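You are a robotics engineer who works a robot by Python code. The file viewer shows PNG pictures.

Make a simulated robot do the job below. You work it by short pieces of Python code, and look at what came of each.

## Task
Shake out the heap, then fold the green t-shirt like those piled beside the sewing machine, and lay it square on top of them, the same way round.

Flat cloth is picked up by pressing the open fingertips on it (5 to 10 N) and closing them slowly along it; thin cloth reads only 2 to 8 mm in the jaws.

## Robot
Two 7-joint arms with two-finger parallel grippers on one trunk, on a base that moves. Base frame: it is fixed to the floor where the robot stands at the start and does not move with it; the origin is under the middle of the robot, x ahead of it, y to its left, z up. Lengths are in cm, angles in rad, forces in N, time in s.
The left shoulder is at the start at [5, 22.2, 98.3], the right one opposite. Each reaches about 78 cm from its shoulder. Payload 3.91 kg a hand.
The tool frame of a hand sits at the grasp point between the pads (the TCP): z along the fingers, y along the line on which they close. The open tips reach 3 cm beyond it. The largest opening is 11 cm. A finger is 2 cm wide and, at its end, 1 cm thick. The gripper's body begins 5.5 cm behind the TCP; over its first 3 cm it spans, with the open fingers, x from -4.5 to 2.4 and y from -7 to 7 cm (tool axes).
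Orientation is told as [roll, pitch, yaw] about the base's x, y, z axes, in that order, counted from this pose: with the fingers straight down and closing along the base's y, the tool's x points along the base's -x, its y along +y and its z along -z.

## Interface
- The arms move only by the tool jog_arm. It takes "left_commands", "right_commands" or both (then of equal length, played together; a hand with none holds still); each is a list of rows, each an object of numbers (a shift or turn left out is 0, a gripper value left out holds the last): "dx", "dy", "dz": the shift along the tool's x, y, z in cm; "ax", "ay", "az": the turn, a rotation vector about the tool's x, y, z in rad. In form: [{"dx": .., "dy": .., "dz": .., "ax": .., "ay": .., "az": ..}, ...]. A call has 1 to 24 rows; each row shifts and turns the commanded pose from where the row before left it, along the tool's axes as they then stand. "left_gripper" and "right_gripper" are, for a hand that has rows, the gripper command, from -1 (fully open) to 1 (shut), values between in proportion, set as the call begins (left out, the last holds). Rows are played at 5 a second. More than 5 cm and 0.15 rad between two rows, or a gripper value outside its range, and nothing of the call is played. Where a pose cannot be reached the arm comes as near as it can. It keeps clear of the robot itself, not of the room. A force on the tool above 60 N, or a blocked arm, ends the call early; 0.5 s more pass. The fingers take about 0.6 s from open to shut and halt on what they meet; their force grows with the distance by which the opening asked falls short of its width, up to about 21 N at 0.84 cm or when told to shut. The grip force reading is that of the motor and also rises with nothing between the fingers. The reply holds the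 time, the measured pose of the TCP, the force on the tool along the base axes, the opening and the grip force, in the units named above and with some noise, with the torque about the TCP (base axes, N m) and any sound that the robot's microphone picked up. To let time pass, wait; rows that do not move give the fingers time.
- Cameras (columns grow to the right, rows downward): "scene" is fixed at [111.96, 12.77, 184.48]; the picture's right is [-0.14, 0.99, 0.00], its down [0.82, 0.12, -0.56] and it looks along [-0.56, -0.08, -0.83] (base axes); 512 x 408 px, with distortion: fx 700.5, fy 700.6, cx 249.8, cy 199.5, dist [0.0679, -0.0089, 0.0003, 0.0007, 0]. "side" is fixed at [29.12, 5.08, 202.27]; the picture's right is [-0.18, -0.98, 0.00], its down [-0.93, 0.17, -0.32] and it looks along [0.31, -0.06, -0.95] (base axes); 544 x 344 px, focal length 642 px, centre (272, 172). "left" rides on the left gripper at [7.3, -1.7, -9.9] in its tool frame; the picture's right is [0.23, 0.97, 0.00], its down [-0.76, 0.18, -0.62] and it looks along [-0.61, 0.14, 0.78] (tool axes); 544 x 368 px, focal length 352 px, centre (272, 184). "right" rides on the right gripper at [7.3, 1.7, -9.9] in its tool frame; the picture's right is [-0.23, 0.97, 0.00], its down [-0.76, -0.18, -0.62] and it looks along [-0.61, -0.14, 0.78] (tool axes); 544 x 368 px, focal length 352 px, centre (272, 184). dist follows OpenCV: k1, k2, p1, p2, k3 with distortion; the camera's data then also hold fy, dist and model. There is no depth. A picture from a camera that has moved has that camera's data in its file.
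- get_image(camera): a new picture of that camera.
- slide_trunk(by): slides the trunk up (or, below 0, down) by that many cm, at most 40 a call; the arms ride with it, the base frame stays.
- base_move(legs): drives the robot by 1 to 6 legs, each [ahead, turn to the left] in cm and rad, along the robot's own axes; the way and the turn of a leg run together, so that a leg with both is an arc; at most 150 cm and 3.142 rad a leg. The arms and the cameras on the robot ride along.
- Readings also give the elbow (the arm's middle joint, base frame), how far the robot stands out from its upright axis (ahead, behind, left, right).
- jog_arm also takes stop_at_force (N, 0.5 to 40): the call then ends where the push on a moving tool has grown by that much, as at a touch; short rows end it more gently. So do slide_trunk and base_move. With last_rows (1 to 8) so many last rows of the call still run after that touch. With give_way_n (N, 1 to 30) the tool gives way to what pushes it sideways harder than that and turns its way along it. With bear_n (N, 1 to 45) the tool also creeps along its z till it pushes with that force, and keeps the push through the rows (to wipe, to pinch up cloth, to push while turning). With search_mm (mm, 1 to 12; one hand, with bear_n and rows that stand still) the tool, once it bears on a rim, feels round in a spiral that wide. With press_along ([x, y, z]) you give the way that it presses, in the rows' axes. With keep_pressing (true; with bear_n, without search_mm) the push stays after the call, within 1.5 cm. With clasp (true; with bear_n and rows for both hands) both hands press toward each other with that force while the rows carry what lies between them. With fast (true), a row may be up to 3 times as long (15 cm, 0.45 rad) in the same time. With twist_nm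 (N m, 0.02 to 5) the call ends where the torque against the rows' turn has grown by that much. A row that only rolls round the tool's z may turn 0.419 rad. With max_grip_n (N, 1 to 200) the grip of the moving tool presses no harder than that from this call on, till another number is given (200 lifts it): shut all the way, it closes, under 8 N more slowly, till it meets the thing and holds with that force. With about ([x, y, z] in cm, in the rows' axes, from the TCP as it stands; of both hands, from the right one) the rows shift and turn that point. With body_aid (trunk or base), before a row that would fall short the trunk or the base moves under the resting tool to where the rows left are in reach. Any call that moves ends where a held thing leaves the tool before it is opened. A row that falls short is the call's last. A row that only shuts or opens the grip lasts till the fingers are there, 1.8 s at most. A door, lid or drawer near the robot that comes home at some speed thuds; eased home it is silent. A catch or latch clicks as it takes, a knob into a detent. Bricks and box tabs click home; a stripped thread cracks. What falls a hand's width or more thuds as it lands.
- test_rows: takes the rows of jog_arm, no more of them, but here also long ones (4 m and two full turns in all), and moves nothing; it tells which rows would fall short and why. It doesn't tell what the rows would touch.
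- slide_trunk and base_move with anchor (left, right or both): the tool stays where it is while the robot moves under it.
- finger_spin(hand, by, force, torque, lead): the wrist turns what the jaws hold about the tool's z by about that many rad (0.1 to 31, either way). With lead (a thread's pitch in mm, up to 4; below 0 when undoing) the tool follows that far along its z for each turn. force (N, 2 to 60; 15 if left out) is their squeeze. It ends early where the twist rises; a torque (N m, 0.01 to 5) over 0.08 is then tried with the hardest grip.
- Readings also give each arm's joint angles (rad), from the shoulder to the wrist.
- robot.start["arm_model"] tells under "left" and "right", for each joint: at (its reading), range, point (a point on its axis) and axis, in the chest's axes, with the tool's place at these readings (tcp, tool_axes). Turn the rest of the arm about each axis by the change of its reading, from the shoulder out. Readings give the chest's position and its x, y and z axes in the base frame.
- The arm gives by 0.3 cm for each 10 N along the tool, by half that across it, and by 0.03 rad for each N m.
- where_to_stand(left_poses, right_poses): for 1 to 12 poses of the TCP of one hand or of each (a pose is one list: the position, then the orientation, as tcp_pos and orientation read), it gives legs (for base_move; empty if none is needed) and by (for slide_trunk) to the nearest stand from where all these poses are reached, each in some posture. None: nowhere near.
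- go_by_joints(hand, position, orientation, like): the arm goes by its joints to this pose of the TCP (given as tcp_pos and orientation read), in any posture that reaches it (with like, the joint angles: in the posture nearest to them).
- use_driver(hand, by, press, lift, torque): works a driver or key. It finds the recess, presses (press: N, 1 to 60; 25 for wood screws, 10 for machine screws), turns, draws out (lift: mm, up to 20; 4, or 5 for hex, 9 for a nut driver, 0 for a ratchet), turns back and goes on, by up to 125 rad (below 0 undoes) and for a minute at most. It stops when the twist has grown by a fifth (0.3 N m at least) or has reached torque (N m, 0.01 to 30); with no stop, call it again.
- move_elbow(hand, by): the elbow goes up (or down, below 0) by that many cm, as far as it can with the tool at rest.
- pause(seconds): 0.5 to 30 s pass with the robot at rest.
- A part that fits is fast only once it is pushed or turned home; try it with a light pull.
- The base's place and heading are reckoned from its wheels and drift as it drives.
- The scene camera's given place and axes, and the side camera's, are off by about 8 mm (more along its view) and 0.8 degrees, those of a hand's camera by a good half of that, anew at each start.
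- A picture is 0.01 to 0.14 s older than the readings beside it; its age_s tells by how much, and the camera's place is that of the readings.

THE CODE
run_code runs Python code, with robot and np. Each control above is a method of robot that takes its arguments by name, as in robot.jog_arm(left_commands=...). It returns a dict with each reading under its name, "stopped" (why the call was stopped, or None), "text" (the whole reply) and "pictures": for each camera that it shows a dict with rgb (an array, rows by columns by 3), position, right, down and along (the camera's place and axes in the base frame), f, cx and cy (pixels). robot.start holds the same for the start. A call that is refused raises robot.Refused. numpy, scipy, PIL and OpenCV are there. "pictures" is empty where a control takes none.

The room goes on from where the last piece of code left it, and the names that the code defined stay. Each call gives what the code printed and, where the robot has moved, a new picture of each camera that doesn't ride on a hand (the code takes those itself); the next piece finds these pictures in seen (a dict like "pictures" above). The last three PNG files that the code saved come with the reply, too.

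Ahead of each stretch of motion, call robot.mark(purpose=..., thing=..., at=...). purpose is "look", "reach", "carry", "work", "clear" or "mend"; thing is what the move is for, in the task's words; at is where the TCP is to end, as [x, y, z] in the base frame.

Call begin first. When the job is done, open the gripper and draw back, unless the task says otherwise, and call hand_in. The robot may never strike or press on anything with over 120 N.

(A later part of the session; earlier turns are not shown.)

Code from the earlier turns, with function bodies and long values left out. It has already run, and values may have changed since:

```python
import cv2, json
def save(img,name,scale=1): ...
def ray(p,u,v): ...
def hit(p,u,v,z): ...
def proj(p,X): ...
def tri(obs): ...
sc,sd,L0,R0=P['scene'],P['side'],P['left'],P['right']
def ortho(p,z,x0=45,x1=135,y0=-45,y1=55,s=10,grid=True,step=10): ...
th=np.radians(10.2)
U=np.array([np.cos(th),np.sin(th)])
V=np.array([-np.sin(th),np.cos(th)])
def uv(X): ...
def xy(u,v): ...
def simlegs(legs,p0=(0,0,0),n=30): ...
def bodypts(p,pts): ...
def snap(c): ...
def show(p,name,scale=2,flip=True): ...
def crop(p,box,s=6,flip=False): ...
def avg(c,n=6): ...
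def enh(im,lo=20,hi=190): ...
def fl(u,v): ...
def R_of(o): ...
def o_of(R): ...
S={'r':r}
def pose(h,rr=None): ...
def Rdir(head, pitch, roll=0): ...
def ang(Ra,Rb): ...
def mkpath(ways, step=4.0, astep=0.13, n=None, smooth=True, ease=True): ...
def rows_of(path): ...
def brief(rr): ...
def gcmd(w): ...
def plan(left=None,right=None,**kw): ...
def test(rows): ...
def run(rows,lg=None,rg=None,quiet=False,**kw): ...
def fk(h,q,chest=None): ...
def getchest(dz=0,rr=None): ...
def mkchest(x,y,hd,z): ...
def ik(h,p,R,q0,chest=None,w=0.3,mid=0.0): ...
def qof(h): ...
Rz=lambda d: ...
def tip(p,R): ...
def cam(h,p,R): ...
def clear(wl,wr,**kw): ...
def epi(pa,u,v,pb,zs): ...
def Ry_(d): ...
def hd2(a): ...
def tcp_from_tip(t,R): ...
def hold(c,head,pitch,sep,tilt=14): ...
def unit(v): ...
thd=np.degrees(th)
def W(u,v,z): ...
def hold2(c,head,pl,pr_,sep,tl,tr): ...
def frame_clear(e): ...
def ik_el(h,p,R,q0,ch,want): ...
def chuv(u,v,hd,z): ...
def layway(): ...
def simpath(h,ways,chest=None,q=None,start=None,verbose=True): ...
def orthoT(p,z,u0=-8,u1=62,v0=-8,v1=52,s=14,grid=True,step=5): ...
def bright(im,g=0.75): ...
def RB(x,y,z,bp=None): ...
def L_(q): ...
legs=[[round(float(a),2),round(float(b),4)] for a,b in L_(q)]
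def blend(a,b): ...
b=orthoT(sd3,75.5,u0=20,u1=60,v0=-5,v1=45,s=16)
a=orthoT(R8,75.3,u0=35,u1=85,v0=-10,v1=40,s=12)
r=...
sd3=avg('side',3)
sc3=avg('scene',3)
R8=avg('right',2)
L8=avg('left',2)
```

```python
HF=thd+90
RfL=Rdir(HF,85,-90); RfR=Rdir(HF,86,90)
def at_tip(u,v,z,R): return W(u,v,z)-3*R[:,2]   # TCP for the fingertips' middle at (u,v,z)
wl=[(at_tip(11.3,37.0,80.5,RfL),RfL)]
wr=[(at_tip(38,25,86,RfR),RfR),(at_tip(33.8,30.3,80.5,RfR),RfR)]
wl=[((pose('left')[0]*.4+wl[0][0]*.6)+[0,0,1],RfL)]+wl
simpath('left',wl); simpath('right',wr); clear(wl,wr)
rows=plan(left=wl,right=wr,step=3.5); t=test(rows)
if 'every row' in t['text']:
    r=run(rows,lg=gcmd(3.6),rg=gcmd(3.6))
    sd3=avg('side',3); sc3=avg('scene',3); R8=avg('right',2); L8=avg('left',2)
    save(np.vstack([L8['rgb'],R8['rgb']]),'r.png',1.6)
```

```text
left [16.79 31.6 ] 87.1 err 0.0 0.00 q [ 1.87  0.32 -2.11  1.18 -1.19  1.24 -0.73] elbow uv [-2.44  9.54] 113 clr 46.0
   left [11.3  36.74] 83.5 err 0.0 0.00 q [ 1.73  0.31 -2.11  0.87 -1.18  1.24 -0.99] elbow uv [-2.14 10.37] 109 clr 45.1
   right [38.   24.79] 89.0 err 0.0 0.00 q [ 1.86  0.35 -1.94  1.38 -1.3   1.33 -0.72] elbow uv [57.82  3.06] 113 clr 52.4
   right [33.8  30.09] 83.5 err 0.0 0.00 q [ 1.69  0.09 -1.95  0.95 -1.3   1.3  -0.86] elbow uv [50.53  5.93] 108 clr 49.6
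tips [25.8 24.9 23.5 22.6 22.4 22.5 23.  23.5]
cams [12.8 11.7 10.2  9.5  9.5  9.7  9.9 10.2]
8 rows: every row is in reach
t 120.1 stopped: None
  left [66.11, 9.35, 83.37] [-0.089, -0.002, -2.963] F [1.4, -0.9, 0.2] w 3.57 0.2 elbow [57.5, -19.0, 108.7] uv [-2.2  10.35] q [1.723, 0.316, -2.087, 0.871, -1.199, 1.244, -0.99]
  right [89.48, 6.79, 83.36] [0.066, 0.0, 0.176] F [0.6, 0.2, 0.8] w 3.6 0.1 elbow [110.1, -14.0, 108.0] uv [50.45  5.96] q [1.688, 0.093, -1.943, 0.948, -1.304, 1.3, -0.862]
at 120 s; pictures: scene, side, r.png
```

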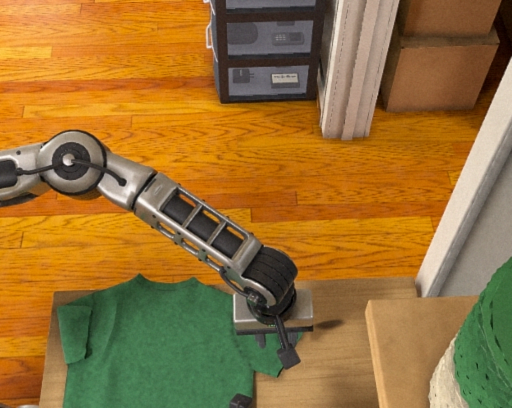

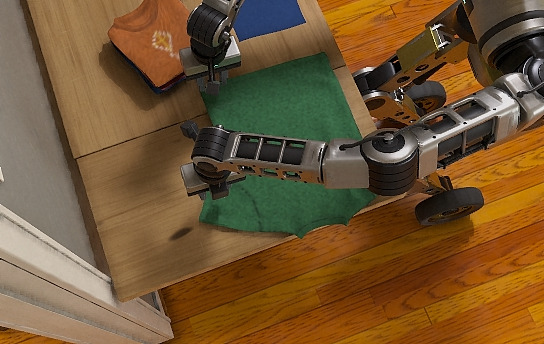

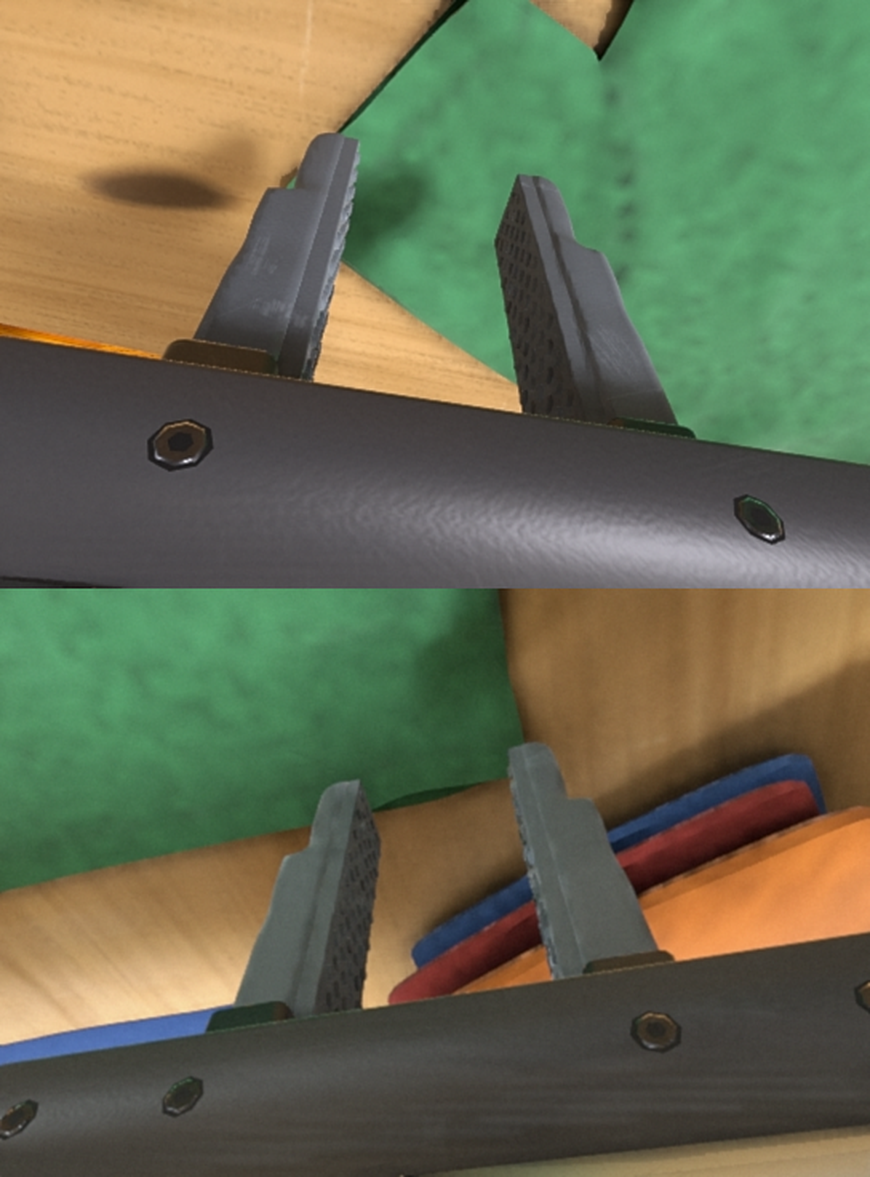

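```python
def footprint(im,h,u1,v1,s,w,c=(255,0,0),p=None,R=None):
    if p is None: p,R=pose(h)
    for sg in (1,-1):
        pts=np.array([uv(p+R@[x,sg*y,3]) for x,y in [(1,w/2),(-1,w/2),(-1,w/2+1),(1,w/2+1)]])
        cv2.polylines(im,[np.c_[(v1-pts[:,1])*s,(u1-pts[:,0])*s].astype(np.int32)],True,c,2)
    return im
zt=76.0
a=footprint(orthoT(L8,zt,u0=0,u1=22,v0=26,v1=50,s=32,step=2),'left',22,50,32,3.6)
b=footprint(orthoT(R8,zt,u0=23,u1=45,v0=18,v1=42,s=32,step=2),'right',45,42,32,3.6)
save(np.hstack([a,b]),'a.png')
print('knot',[uv(hit(L8,160/1.6,190/1.6,z)) for z in (75,75.5,76)],uv(hit(sd,181,234,75.5)))
print('armpit',[uv(hit(L8,600/1.6,58/1.6,z)) for z in (75.5,76,76.5)])
```

```text
knot [array([ 6.17, 47.2 ]), array([ 6.51, 46.94]), array([ 6.84, 46.68])] [ 8.08 45.92]
armpit [array([14.79, 33.37]), array([14.89, 33.49]), array([14.99, 33.61])]
at 120 s; pictures: a.png
```

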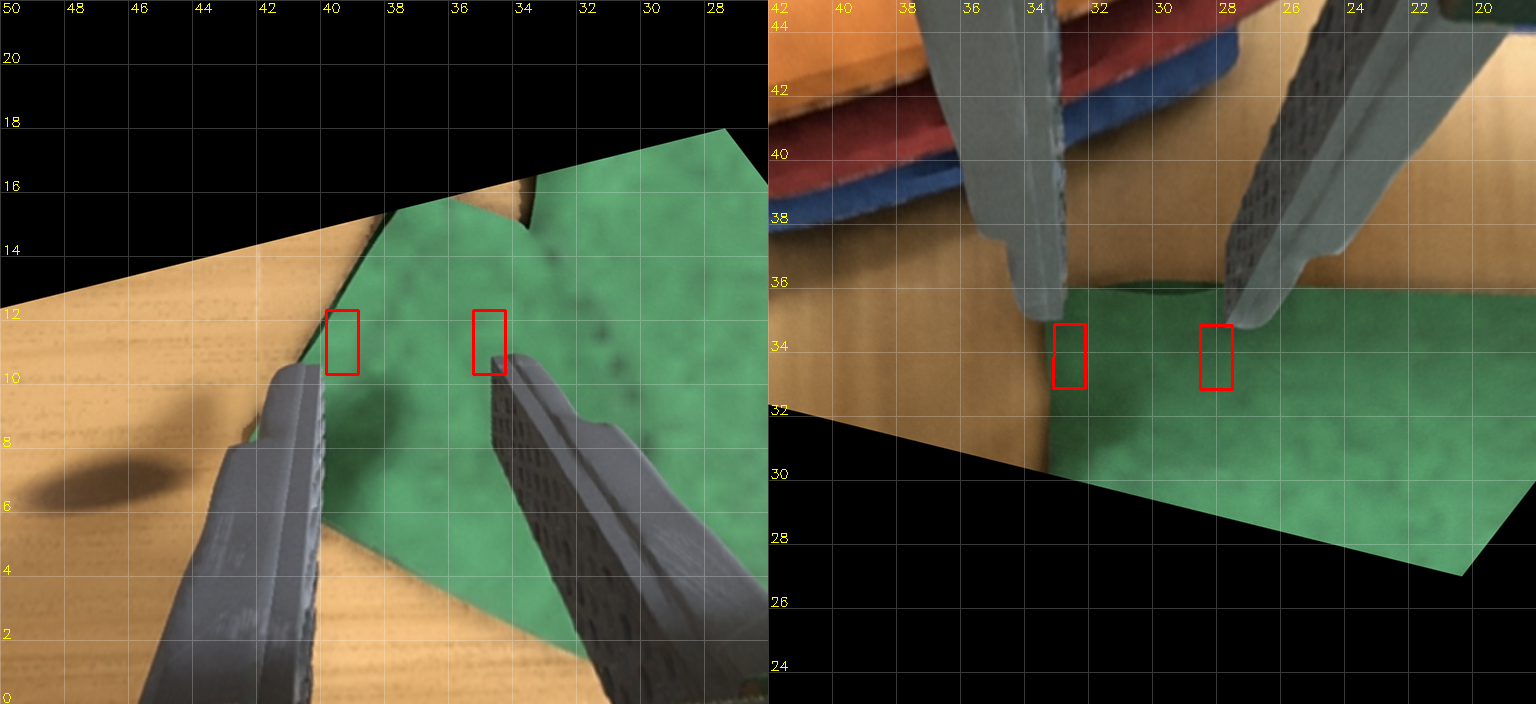

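```python
RfL=Rdir(HF,88,-90); RfR=Rdir(HF,88,90)
wl=[(at_tip(11.3,37.35,77.4,RfL),RfL)]; wr=[(at_tip(33.8,30.55,77.4,RfR),RfR)]
rows=plan(left=wl,right=wr,step=1.6); t=test(rows)
r=run(rows,quiet=True)
r=run({'left':[{}]*6,'right':[{}]*6},bear_n=7); print(r['text'])
R8=snap('right'); L8=snap('left'); save(np.vstack([L8['rgb'],R8['rgb']]),'r.png',1.6)
```

```text
2 rows: every row is in reach
t 122.4 stopped: None
  left [66.05, 9.8, 79.59] [-0.035, -0.002, -2.964] F [0.8, -0.6, 1.8] w 3.57 0.1 elbow [59.8, -18.1, 105.4] uv [ 0.22 10.83] q [1.607, 0.234, -2.07, 0.67, -1.173, 1.274, -1.093]
  right [89.37, 7.19, 79.29] [0.038, 0.002, 0.176] F [-1.4, -1.1, 7.0] w 3.6 0.8 elbow [108.6, -14.0, 105.2] uv [48.98  6.23] q [1.592, 0.04, -1.953, 0.826, -1.312, 1.278, -0.923]
t: 122.4
left_tcp_pos: [66.05, 9.8, 79.59]
left_orientation: [-0.035, -0.002, -2.964]
left_wrist_force: [0.8, -0.6, 1.8]
left_mean force: [1.38, -0.28, 1.44]
left_torque: [-0.08, 0.14, 0.03]
left_grip_width: 3.57
left_grasp_force: 0.1
left_joint angles: [1.607, 0.234, -2.07, 0.67, -1.173, 1.274, -1.093]
left_elbow: [59.8, -18.1, 105.4]
right_tcp_pos: [89.37, 7.19, 79.29]
right_orientation: [0.038, 0.002, 0.176]
right_wrist_force: [-1.4, -1.1, 7.0]
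right_mean force: [-1.46, -0.54, 1.86]
right_torque: [-0.18, -0.23, -0.09]
right_grip_width: 3.6
right_grasp_force: 0.8
right_joint angles: [1.592, 0.04, -1.953, 0.826, -1.312, 1.278, -0.923]
right_elbow: [108.6, -14.0, 105.2]
left joints allow a turn about the tool's z of: [1.92, -4.189]
right joints allow a turn about the tool's z of: [4.014, -2.094]
trunk travel left (down, up): [-29.6, 18.7]
robot x, y, heading: [89.64, -50.27, 1.642]
stands out: [67.0, 29.0, 34.0, 29.0]
chest position: [89.69, -50.37, 105.29]
chest axes: [[-0.0745, 0.9972, 0.0007], [-0.9972, -0.0745, -0.0001], [0.0, -0.0007, 1.0]]
stops so far: 1
at 122 s; pictures: scene, side, r.png
```

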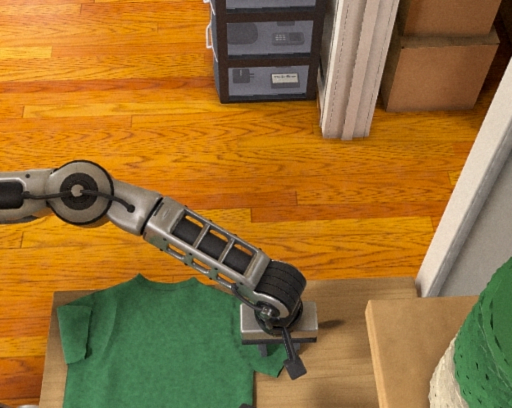

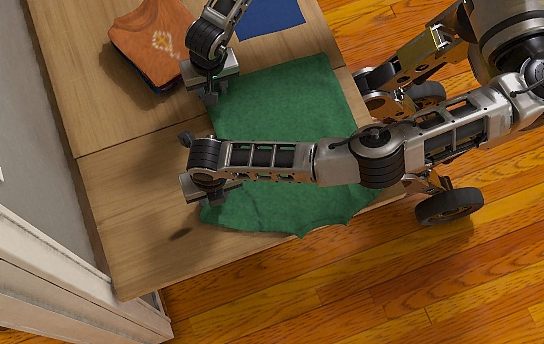

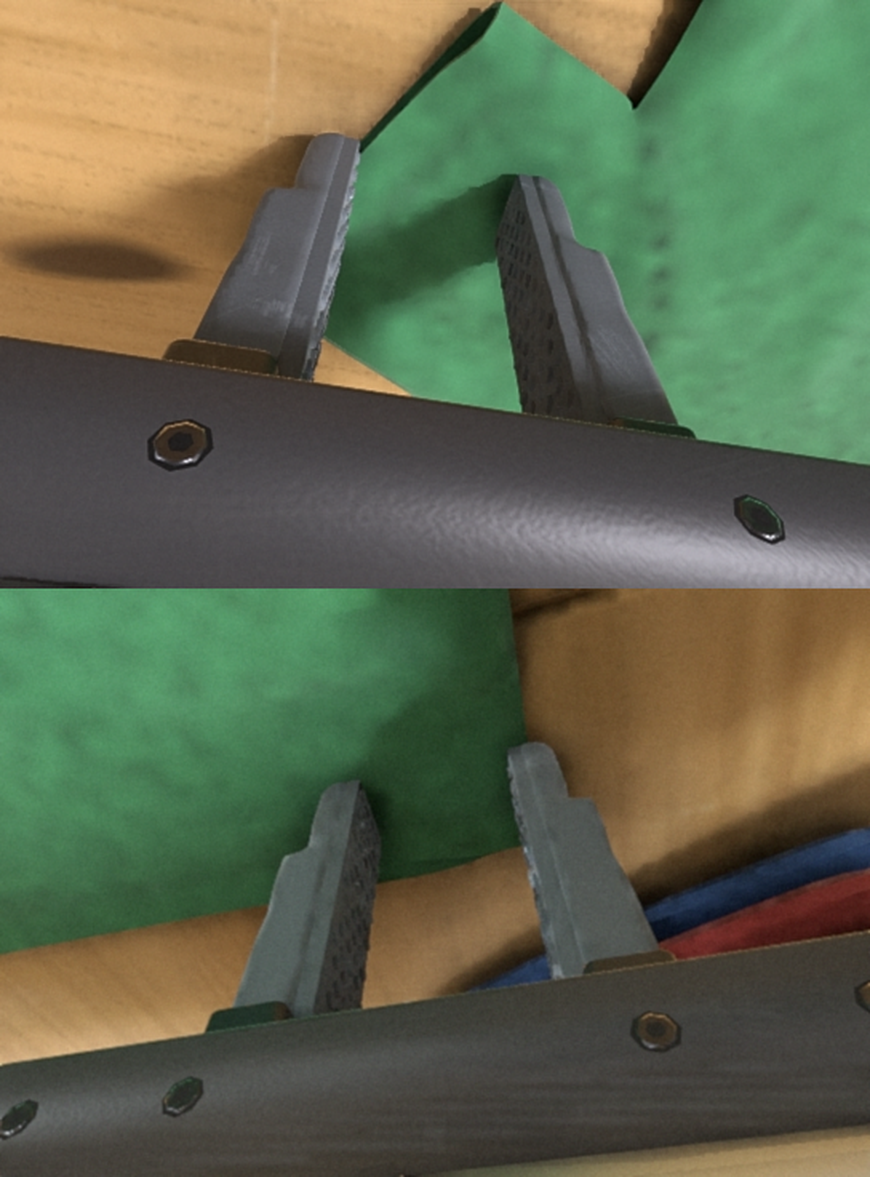

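```python
def wrow(h,d):
    x=pose(h)[1].T@np.array(d,float); return dict(zip(['dx','dy','dz'],x.round(3).tolist()))
V3=np.r_[V,0]; U3=np.r_[U,0]
robot.mark(purpose="work",thing="green t-shirt: fold the far side in",at=W(11.3,19,81).round(1).tolist())
r=run({'left':[{}]*3,'right':[{}]*3},bear_n=7)
rows={h:[wrow(h,-0.4*V3)]*4+[{}]*3 for h in ('left','right')}
r=run(rows,lg=1,rg=1,bear_n=7,max_grip_n=7)
R8=snap('right'); L8=snap('left'); save(np.vstack([L8['rgb'],R8['rgb']]),'r.png',1.6)
```

```text
t 123.3 stopped: None
  left [66.03, 9.86, 79.24] [-0.033, -0.002, -2.964] F [-1.1, -1.8, 3.8] w 3.57 0.2 elbow [60.0, -18.0, 105.1] uv [ 0.44 10.89] q [1.595, 0.227, -2.068, 0.651, -1.173, 1.274, -1.101]
  right [89.37, 7.18, 79.3] [0.038, 0.002, 0.176] F [-1.7, -0.7, 5.9] w 3.6 0.1 elbow [108.6, -14.0, 105.1] uv [48.98  6.23] q [1.592, 0.04, -1.953, 0.824, -1.311, 1.279, -0.923]
t 125.9 stopped: None
  left [66.33, 8.3, 79.17] [-0.035, 0.005, -2.967] F [-0.8, -1.4, 5.3] w 0.28 6.6 elbow [57.9, -18.7, 106.1] uv [-1.75 10.58] q [1.634, 0.3, -2.08, 0.831, -1.196, 1.229, -1.014]
  right [89.64, 5.61, 79.25] [0.044, 0.002, 0.182] F [0.8, -0.1, 6.3] w 0.45 7.2 elbow [110.3, -13.9, 105.9] uv [50.67  6.02] q [1.616, 0.098, -1.963, 0.97, -1.333, 1.248, -0.845]
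at 126 s; pictures: scene, side, r.png
```

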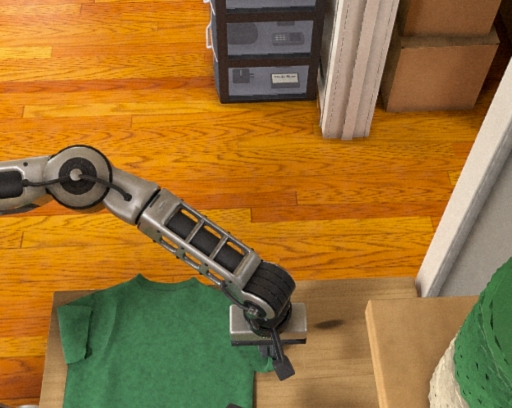

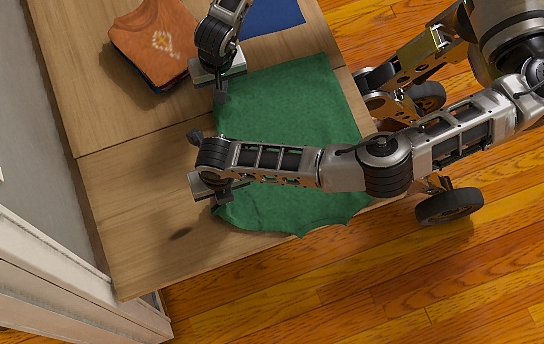

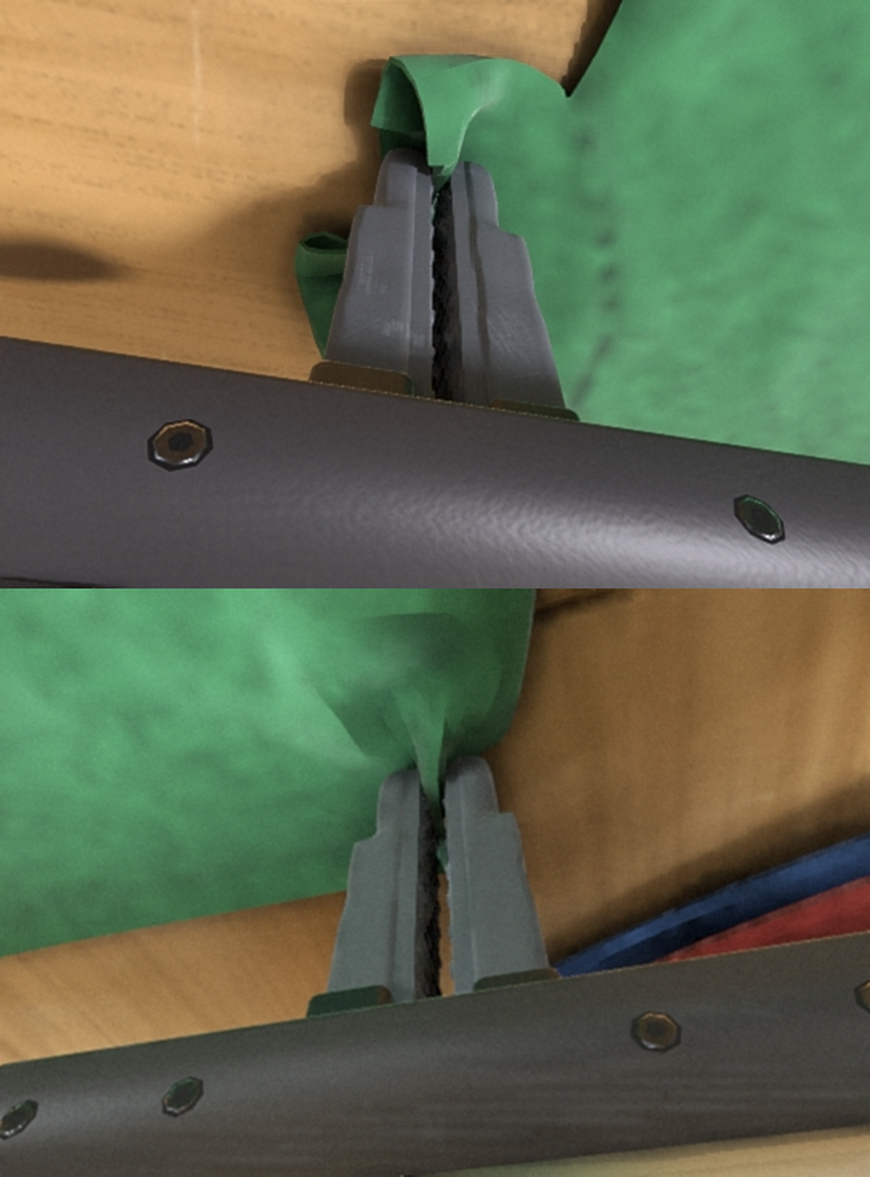

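```python
def tipuv(h):
    p,R=pose(h); t=p+3*R[:,2]; return np.r_[uv(t),t[2]]
print(tipuv('left'),tipuv('right'))
def way(pts,roll,head=None):
    out=[]
    for u,v,z,pt in pts:
        R=Rdir(HF if head is None else head,pt,roll); out.append((at_tip(u,v,z,R),R))
    return out
wl=way([(11.3,35.2,78.4,86),(11.3,32.8,81.3,80),(11.2,28,83.2,72)],-90)
wr=way([(33.8,28.8,77.3,84),(33.8,28.4,78.4,76),(33.8,27.3,79.4,66)],90)
rows=plan(left=wl,right=wr,step=1.6); t=test(rows)
r=run(rows,lg=1,rg=1,max_grip_n=200)
R8=snap('right'); L8=snap('left'); save(np.vstack([L8['rgb'],R8['rgb']]),'r.png',1.6)
sd3=avg('side',2); sc3=avg('scene',2)
save(bright(np.hstack([crop(sd3,(170,40,410,260),4),cv2.resize(crop(sc3,(130,250,330,408),4),(1114,880))])),'a.png')
```

```text
[11.34 35.76 76.17] [33.78 29.01 76.25]
9 rows: every row is in reach
t 128.2 stopped: None
  left [67.74, -0.17, 85.54] [-0.311, 0.0, -2.96] F [0.5, -0.8, 0.8] w 0.24 21.3 elbow [49.4, -24.6, 113.9] uv [-11.17   6.28] q [1.963, 0.625, -2.164, 1.724, -1.604, 1.052, -0.377]
  right [90.1, 2.91, 81.7] [0.414, -0.003, 0.176] F [-0.3, 0.5, 0.5] w 0.38 21.5 elbow [115.6, -14.7, 111.1] uv [55.74  4.3 ] q [1.803, 0.271, -2.094, 1.566, -1.765, 0.97, -0.271]
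at 129 s; pictures: scene, side, r.png
```

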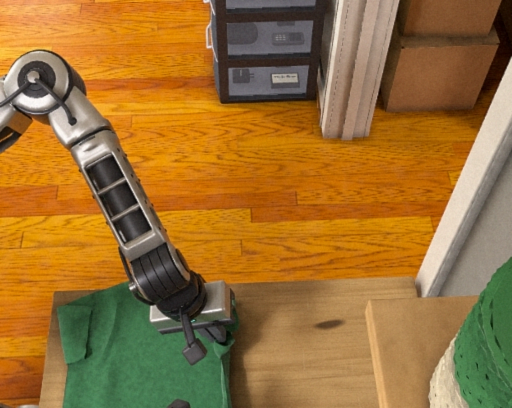

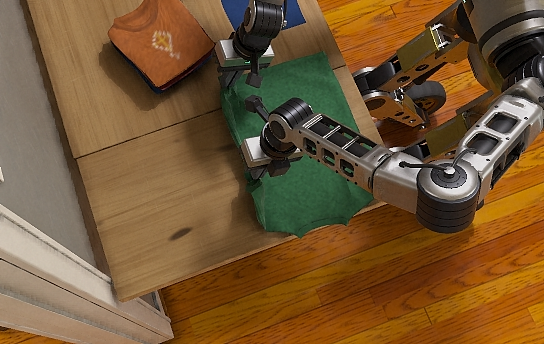

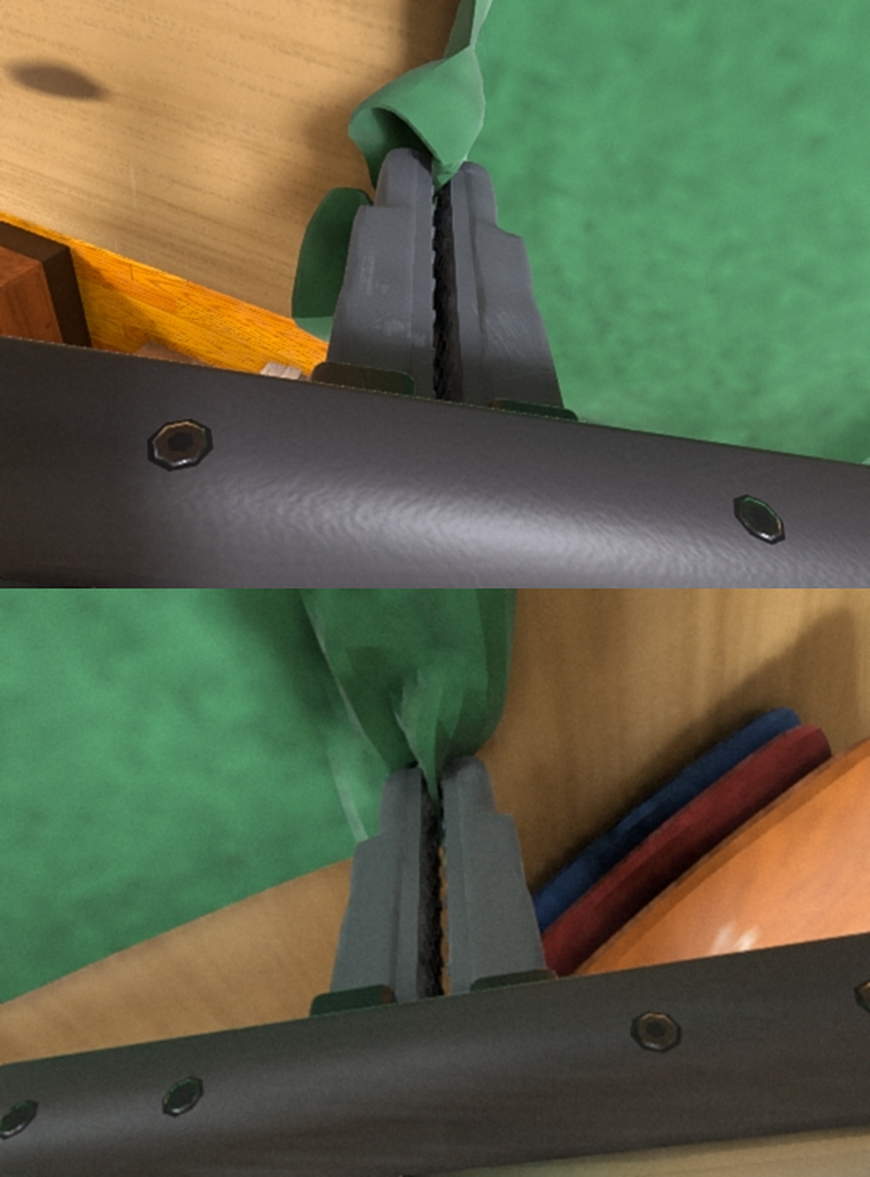

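```python
wl=way([(11.2,23,81.8,63),(11.1,19.5,78.8,55)],-90)
wr=way([(33.8,26.2,79.3,55),(33.7,25.2,78.6,46)],90)
rows=plan(left=wl,right=wr,step=1.8); t=test(rows)
r=run(rows)
R8=snap('right'); L8=snap('left'); save(np.vstack([L8['rgb'],R8['rgb']]),'r.png',1.6)
sd3=avg('side',2); sc3=avg('scene',2)
OFF=np.array([-1.2,.75])
save(bright(np.hstack([orthoT(sd3,76.6,u0=-5,u1=45,v0=-3,v1=40,s=18),orthoT(sc3,76.6,u0=-5,u1=45,v0=-3,v1=40,s=18)])),'a.png')
```

```text
7 rows: every row is in reach
t 133.6 stopped: None
  left [69.26, -9.32, 81.21] [-0.613, -0.005, -2.967] F [0.6, -1.0, -0.2] w 0.24 20.9 elbow [46.2, -26.2, 109.7] uv [-14.6    5.27] q [1.813, 0.763, -2.189, 2.262, -2.386, 1.211, 0.278]
  right [90.58, -0.09, 80.78] [0.77, -0.004, 0.178] F [0.4, 1.3, 0.4] w 0.38 21.2 elbow [116.7, -14.8, 110.6] uv [56.81  4.  ] q [1.792, 0.304, -2.204, 1.895, -2.445, 1.051, 0.346]
at 135 s; pictures: scene, side, r.png, a.png
```

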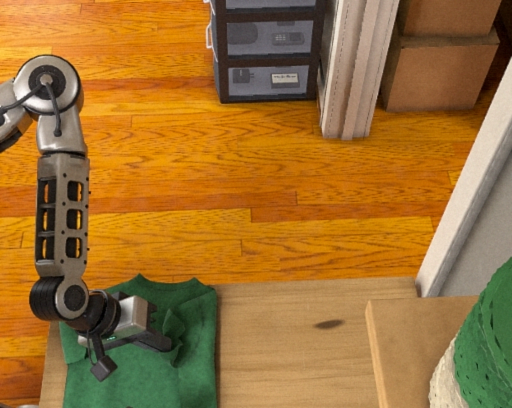

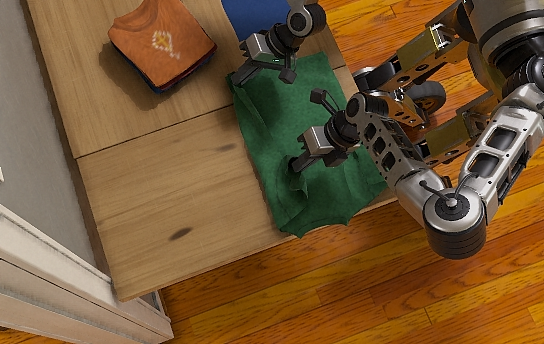

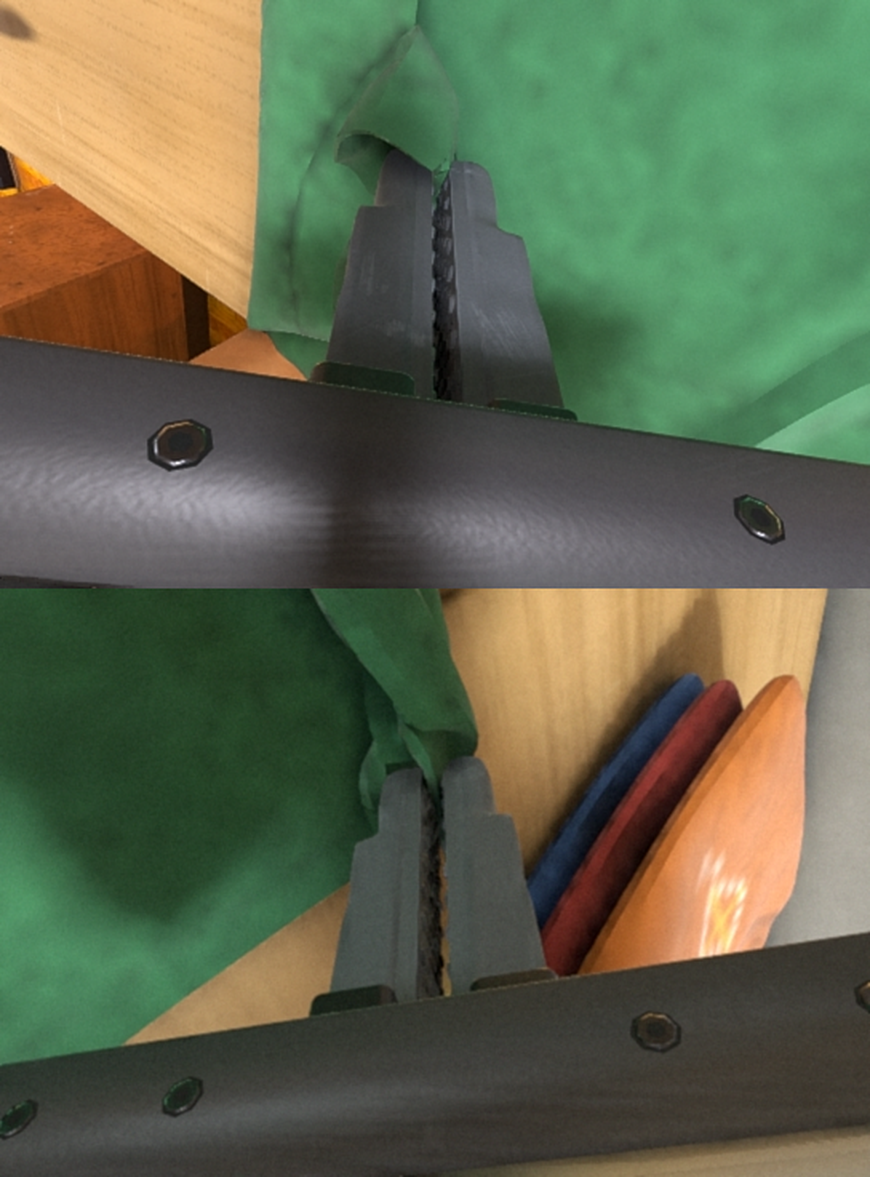

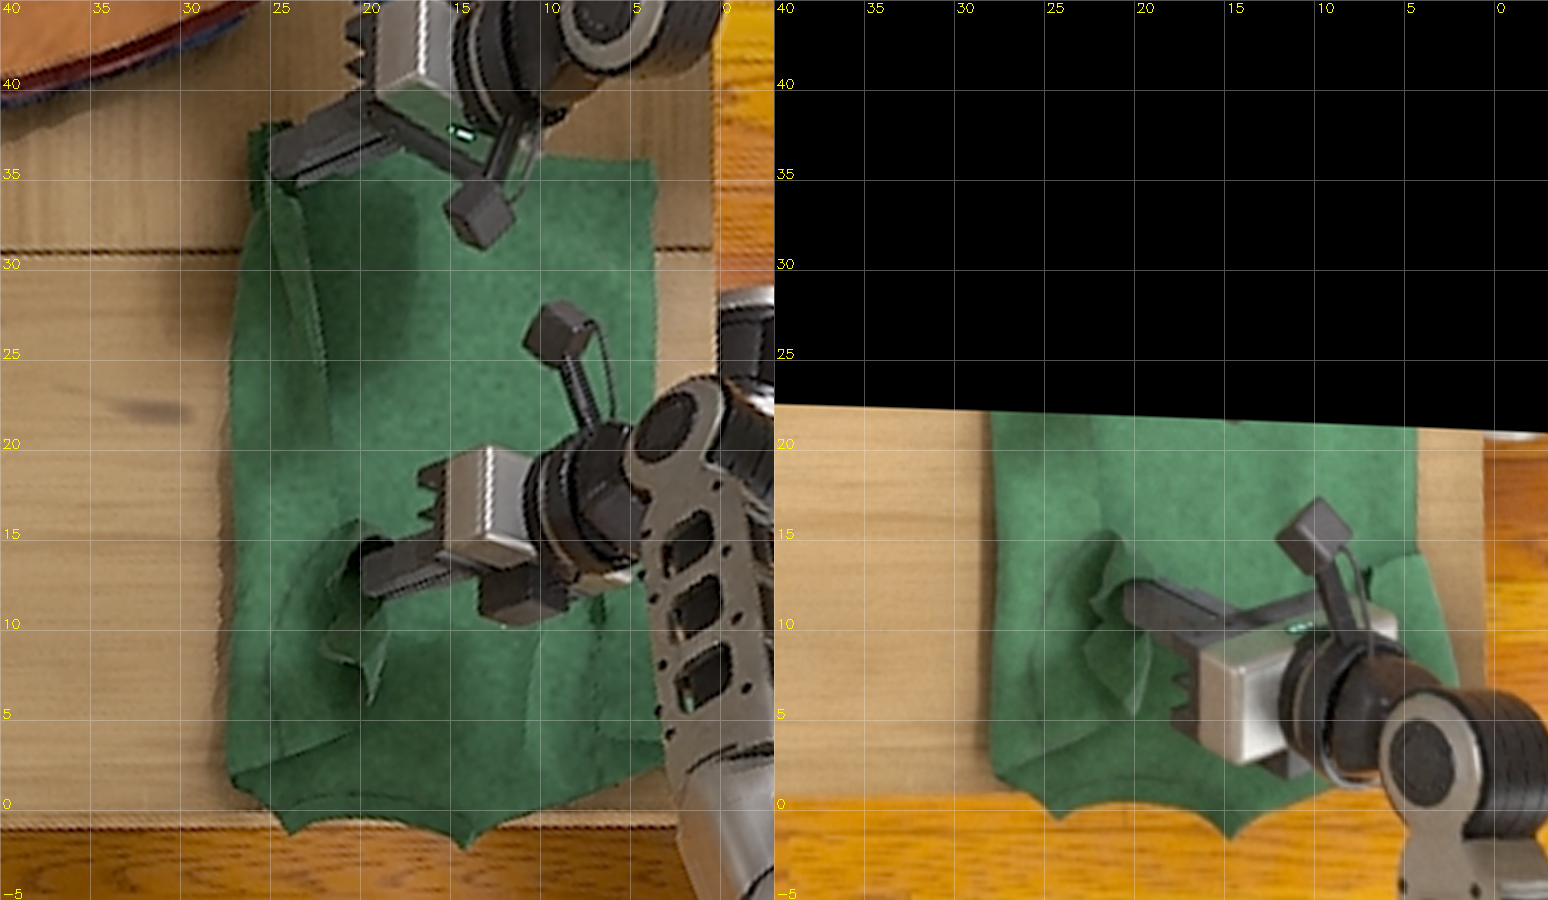

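```python
wl=way([(11.0,18.3,78.8,55)],-90); wr=way([(33.7,24.7,78.7,46)],90)
r=run(plan(left=wl,right=wr,step=0.7),quiet=True)
robot.mark(purpose="clear",thing="green t-shirt: far flap",at=W(10,10,86).round(1).tolist())
wl=way([(11.0,17.8,79.1,55),(10.8,14.5,79.6,60),(10,11,84,75)],-90); wr=way([(33.7,24.4,79.2,46),(33.7,21,79.6,52),(33.8,15,84,70)],90)
simpath('left',wl); simpath('right',wr)
rows=plan(left=wl,right=wr,step=1.8,astep=.1)
rows={h:[{}]+v for h,v in rows.items()}; t=test(rows)
r=run(rows,lg=gcmd(4),rg=gcmd(3.8))
R8=snap('right'); L8=snap('left'); save(np.vstack([L8['rgb'],R8['rgb']]),'r.png',1.6)
def both(z=76.6,u0=-5,u1=45,v0=-3,v1=40,s=18):
    global sd3,sc3
    sd3=avg('side',3); sc3=avg('scene',3)
    save(bright(np.hstack([orthoT(sd3,z,u0,u1,v0,v1,s),orthoT(sc3,z,u0,u1,v0,v1,s)])),'a.png')
both()
```

```text
left [11.   16.08] 81.6 err 0.0 0.00 q [ 1.81  0.78 -2.19  2.33 -2.4   1.25  0.31] elbow uv [-15.     4.98] 110 clr 52.1
   left [10.8 13. ] 82.2 err 0.0 0.00 q [ 1.85  0.8  -2.17  2.4  -2.28  1.27  0.3 ] elbow uv [-15.58   4.42] 110 clr 52.8
   left [10.   10.22] 86.9 err 0.0 0.00 q [ 2.    0.89 -2.04  2.38 -1.75  1.29  0.03] elbow uv [-17.62   1.93] 113 clr 54.3
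   right [33.7  22.32] 81.4 err 0.0 0.00 q [ 1.81  0.32 -2.2   1.93 -2.44  1.07  0.35] elbow uv [57.15  3.82] 111 clr 51.7
   right [33.7  19.15] 82.0 err 0.0 0.00 q [ 1.85  0.34 -2.18  2.02 -2.3   1.08  0.31] elbow uv [57.76  3.27] 112 clr 52.2
   right [33.8  13.97] 86.8 err 0.0 0.00 q [ 1.99  0.42 -2.03  2.06 -1.73  1.13 -0.  ] elbow uv [59.66  1.18] 116 clr 53.0
9 rows: every row is in reach
t 140.8 stopped: None
  left [69.6, -16.94, 86.92] [-0.262, 0.0, -2.965] F [1.0, -0.9, -2.7] w 4.03 0.2 elbow [44.0, -30.0, 113.4] uv [-17.44   1.92] q [2.025, 0.88, -2.061, 2.384, -1.738, 1.276, 0.028]
  right [92.26, -9.08, 86.81] [0.346, -0.004, 0.182] F [0.2, 1.0, -0.6] w 3.78 0.1 elbow [119.7, -17.2, 116.4] uv [59.33  1.11] q [2.011, 0.407, -2.053, 2.061, -1.712, 1.107, -0.009]
at 141 s; pictures: scene, side, r.png, a.png
```

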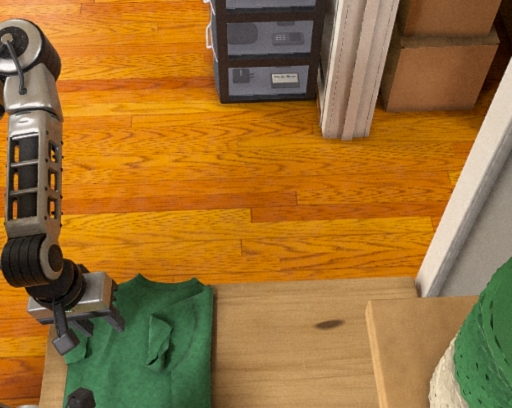

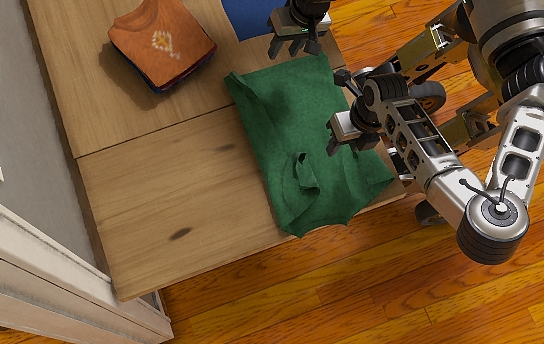

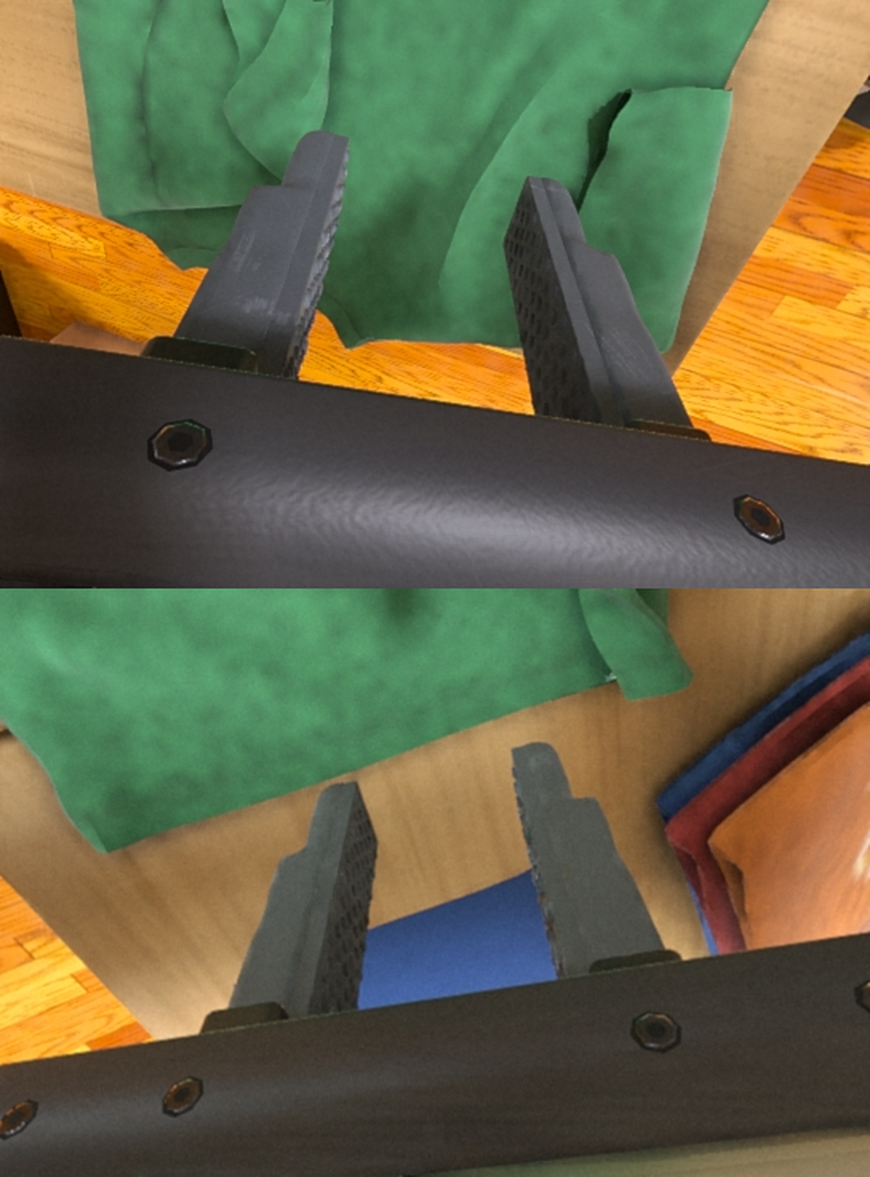

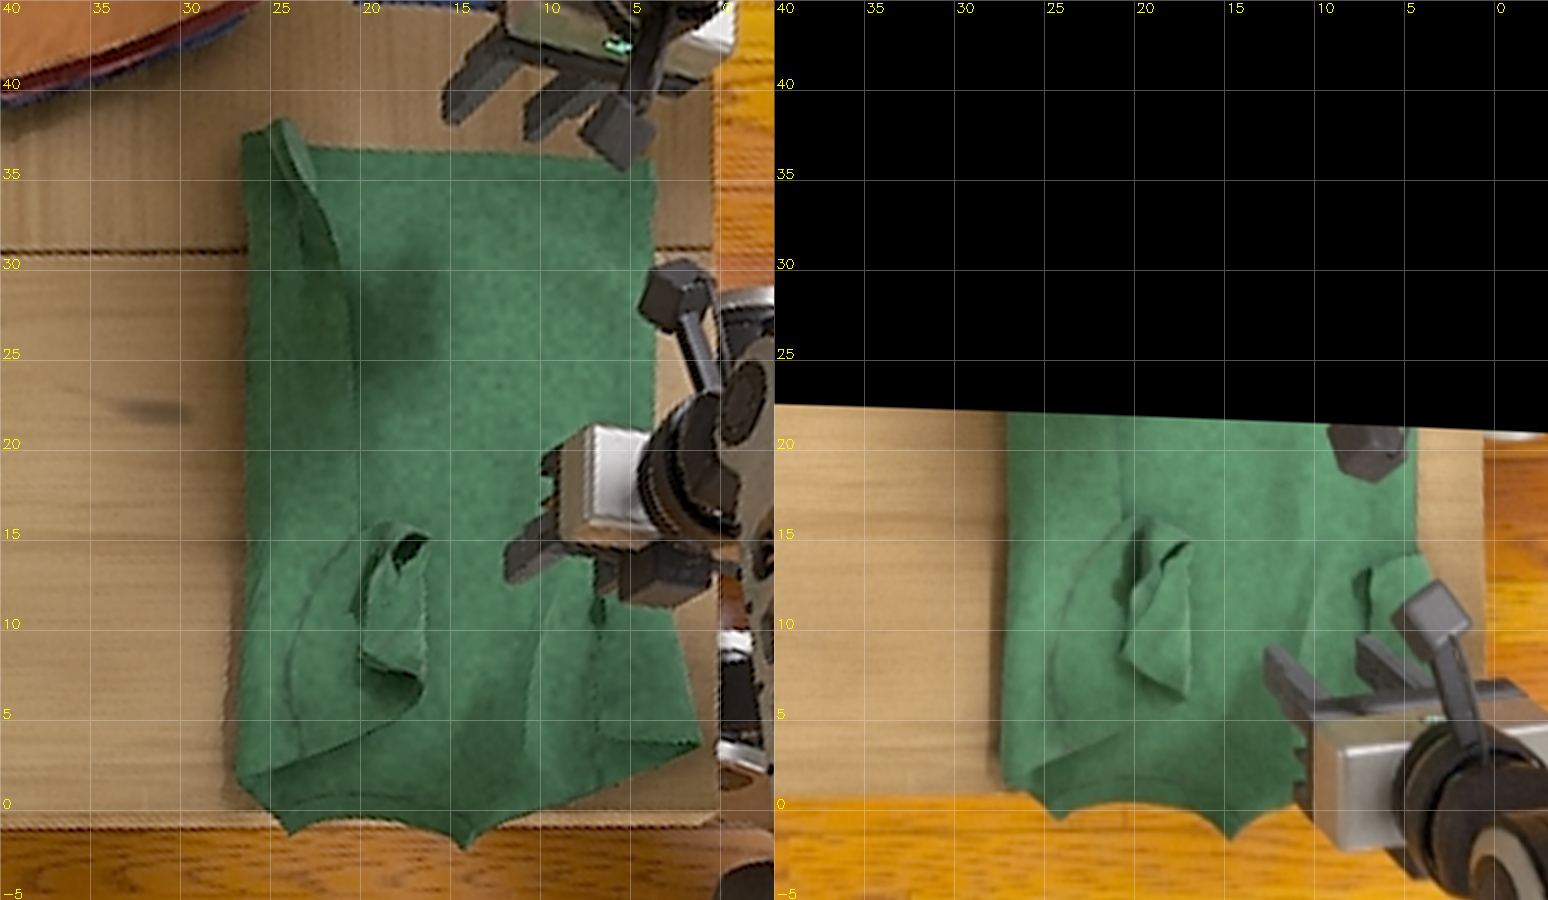

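```python
robot.mark(purpose="mend",thing="green t-shirt: stroke the curled cuff and hem corner flat",at=W(10.5,20,80.3).round(1).tolist())
wl=way([(10,19.8,81.3,95)],-90); wr=way([(33.8,24.7,81.8,95)],90)
simpath('left',wl); simpath('right',wr)
rows=plan(left=wl,right=wr,step=2.5); t=test(rows)
Rprev,Lprev=R8,L8
r=run(rows,lg=gcmd(5),rg=gcmd(5))
R8=avg('right',2); L8=avg('left',2); save(np.vstack([L8['rgb'],R8['rgb']]),'r.png',1.6)
```

```text
left [10.   20.06] 84.3 err 0.0 0.00 q [ 1.83  0.71 -1.99  1.71 -1.33  1.34 -0.54] elbow uv [-13.1    6.06] 111 clr 50.6
   right [33.8  24.96] 84.8 err 0.0 0.00 q [ 1.72  0.17 -1.91  1.12 -1.23  1.42 -0.79] elbow uv [52.67  5.45] 109 clr 50.0
6 rows: every row is in reach
t 142.5 stopped: None
  left [67.81, -7.32, 84.28] [0.087, 0.004, -2.965] F [0.8, -0.3, -0.4] w 5.04 0.1 elbow [47.5, -25.2, 110.8] uv [-13.14   6.02] q [1.836, 0.707, -2.0, 1.716, -1.321, 1.335, -0.548]
  right [90.38, 1.71, 84.73] [-0.087, 0.005, 0.178] F [0.2, -2.0, 0.9] w 4.97 0.0 elbow [112.2, -14.2, 109.9] uv [52.48  5.39] q [1.751, 0.161, -1.958, 1.126, -1.182, 1.391, -0.798]
at 142 s; pictures: scene, side, r.png
```

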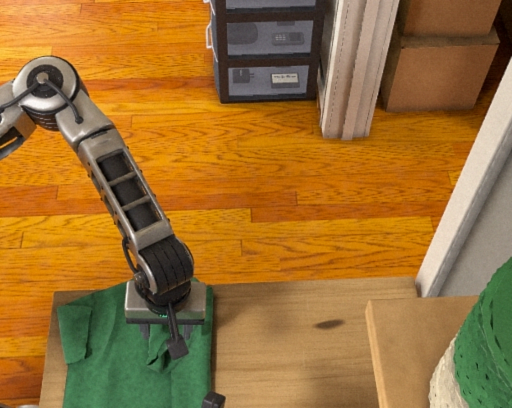

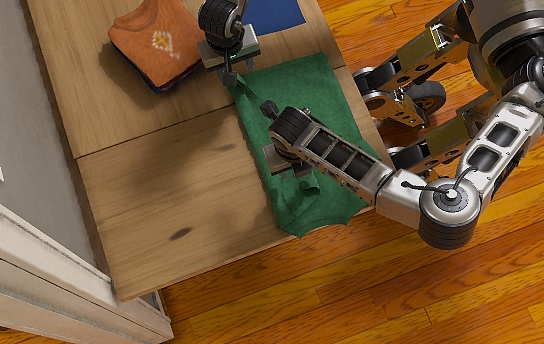

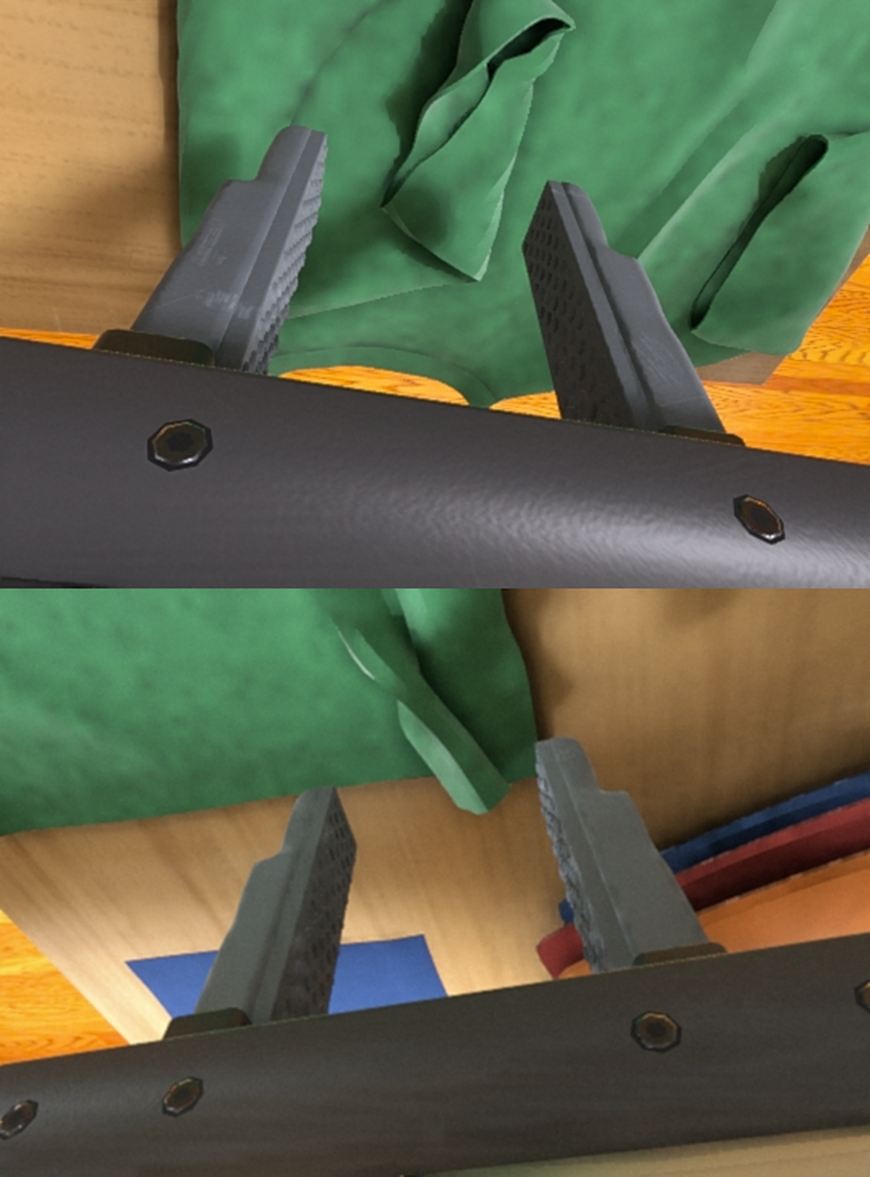

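```python
def T3(obs):
    X,e=tri(obs); return np.r_[uv(X),X[2]].round(2),e
k=1.6
def Lp_(u,v): return u/k,v/k
def Rp_(u,v): return u/k,(v-589)/k
print('cuff corner',T3([(L8,*Lp_(383,207)),(Lprev,*Lp_(224,115))]))
print('cuff low corner',T3([(L8,*Lp_(574,24)),(Lprev,*Lp_(331,2))]))
print('near cuff ends',T3([(L8,*Lp_(822,138)),(Lprev,*Lp_(630,90))]))
print('shoulder fold',T3([(L8,*Lp_(490,405)),(Lprev,*Lp_(348,347))]))
print('hem curl tip',T3([(R8,*Rp_(480,813)),(Rprev,*Rp_(660,699))]),T3([(R8,*Rp_(510,790)),(Rprev,*Rp_(692,678))]),T3([(R8,*Rp_(458,803)),(Rprev,*Rp_(626,698))]))
save(np.hstack([footprint(orthoT(L8,77.5,u0=-2,u1=20,v0=4,v1=30,s=30,step=2),'left',20,30,30,5),footprint(orthoT(R8,77.5,u0=22,u1=44,v0=10,v1=34,s=30,step=2),'right',44,34,30,5)]),'a.png')
```

```text
cuff corner (array([ 7.66, 20.86, 77.83]), [0.14, 0.14])
cuff low corner (array([13.65, 16.81, 78.5 ]), [0.85, 0.85])
near cuff ends (array([12.74,  6.95, 77.44]), [0.0, 0.0])
shoulder fold (array([-1.82, 14.32, 77.81]), [0.23, 0.23])
hem curl tip (array([35.94, 25.41, 79.18]), [0.01, 0.01]) (array([35.28, 26.48, 79.49]), [0.15, 0.15]) (array([35.96, 24.63, 78.21]), [0.04, 0.04])
at 142 s; pictures: a.png
```

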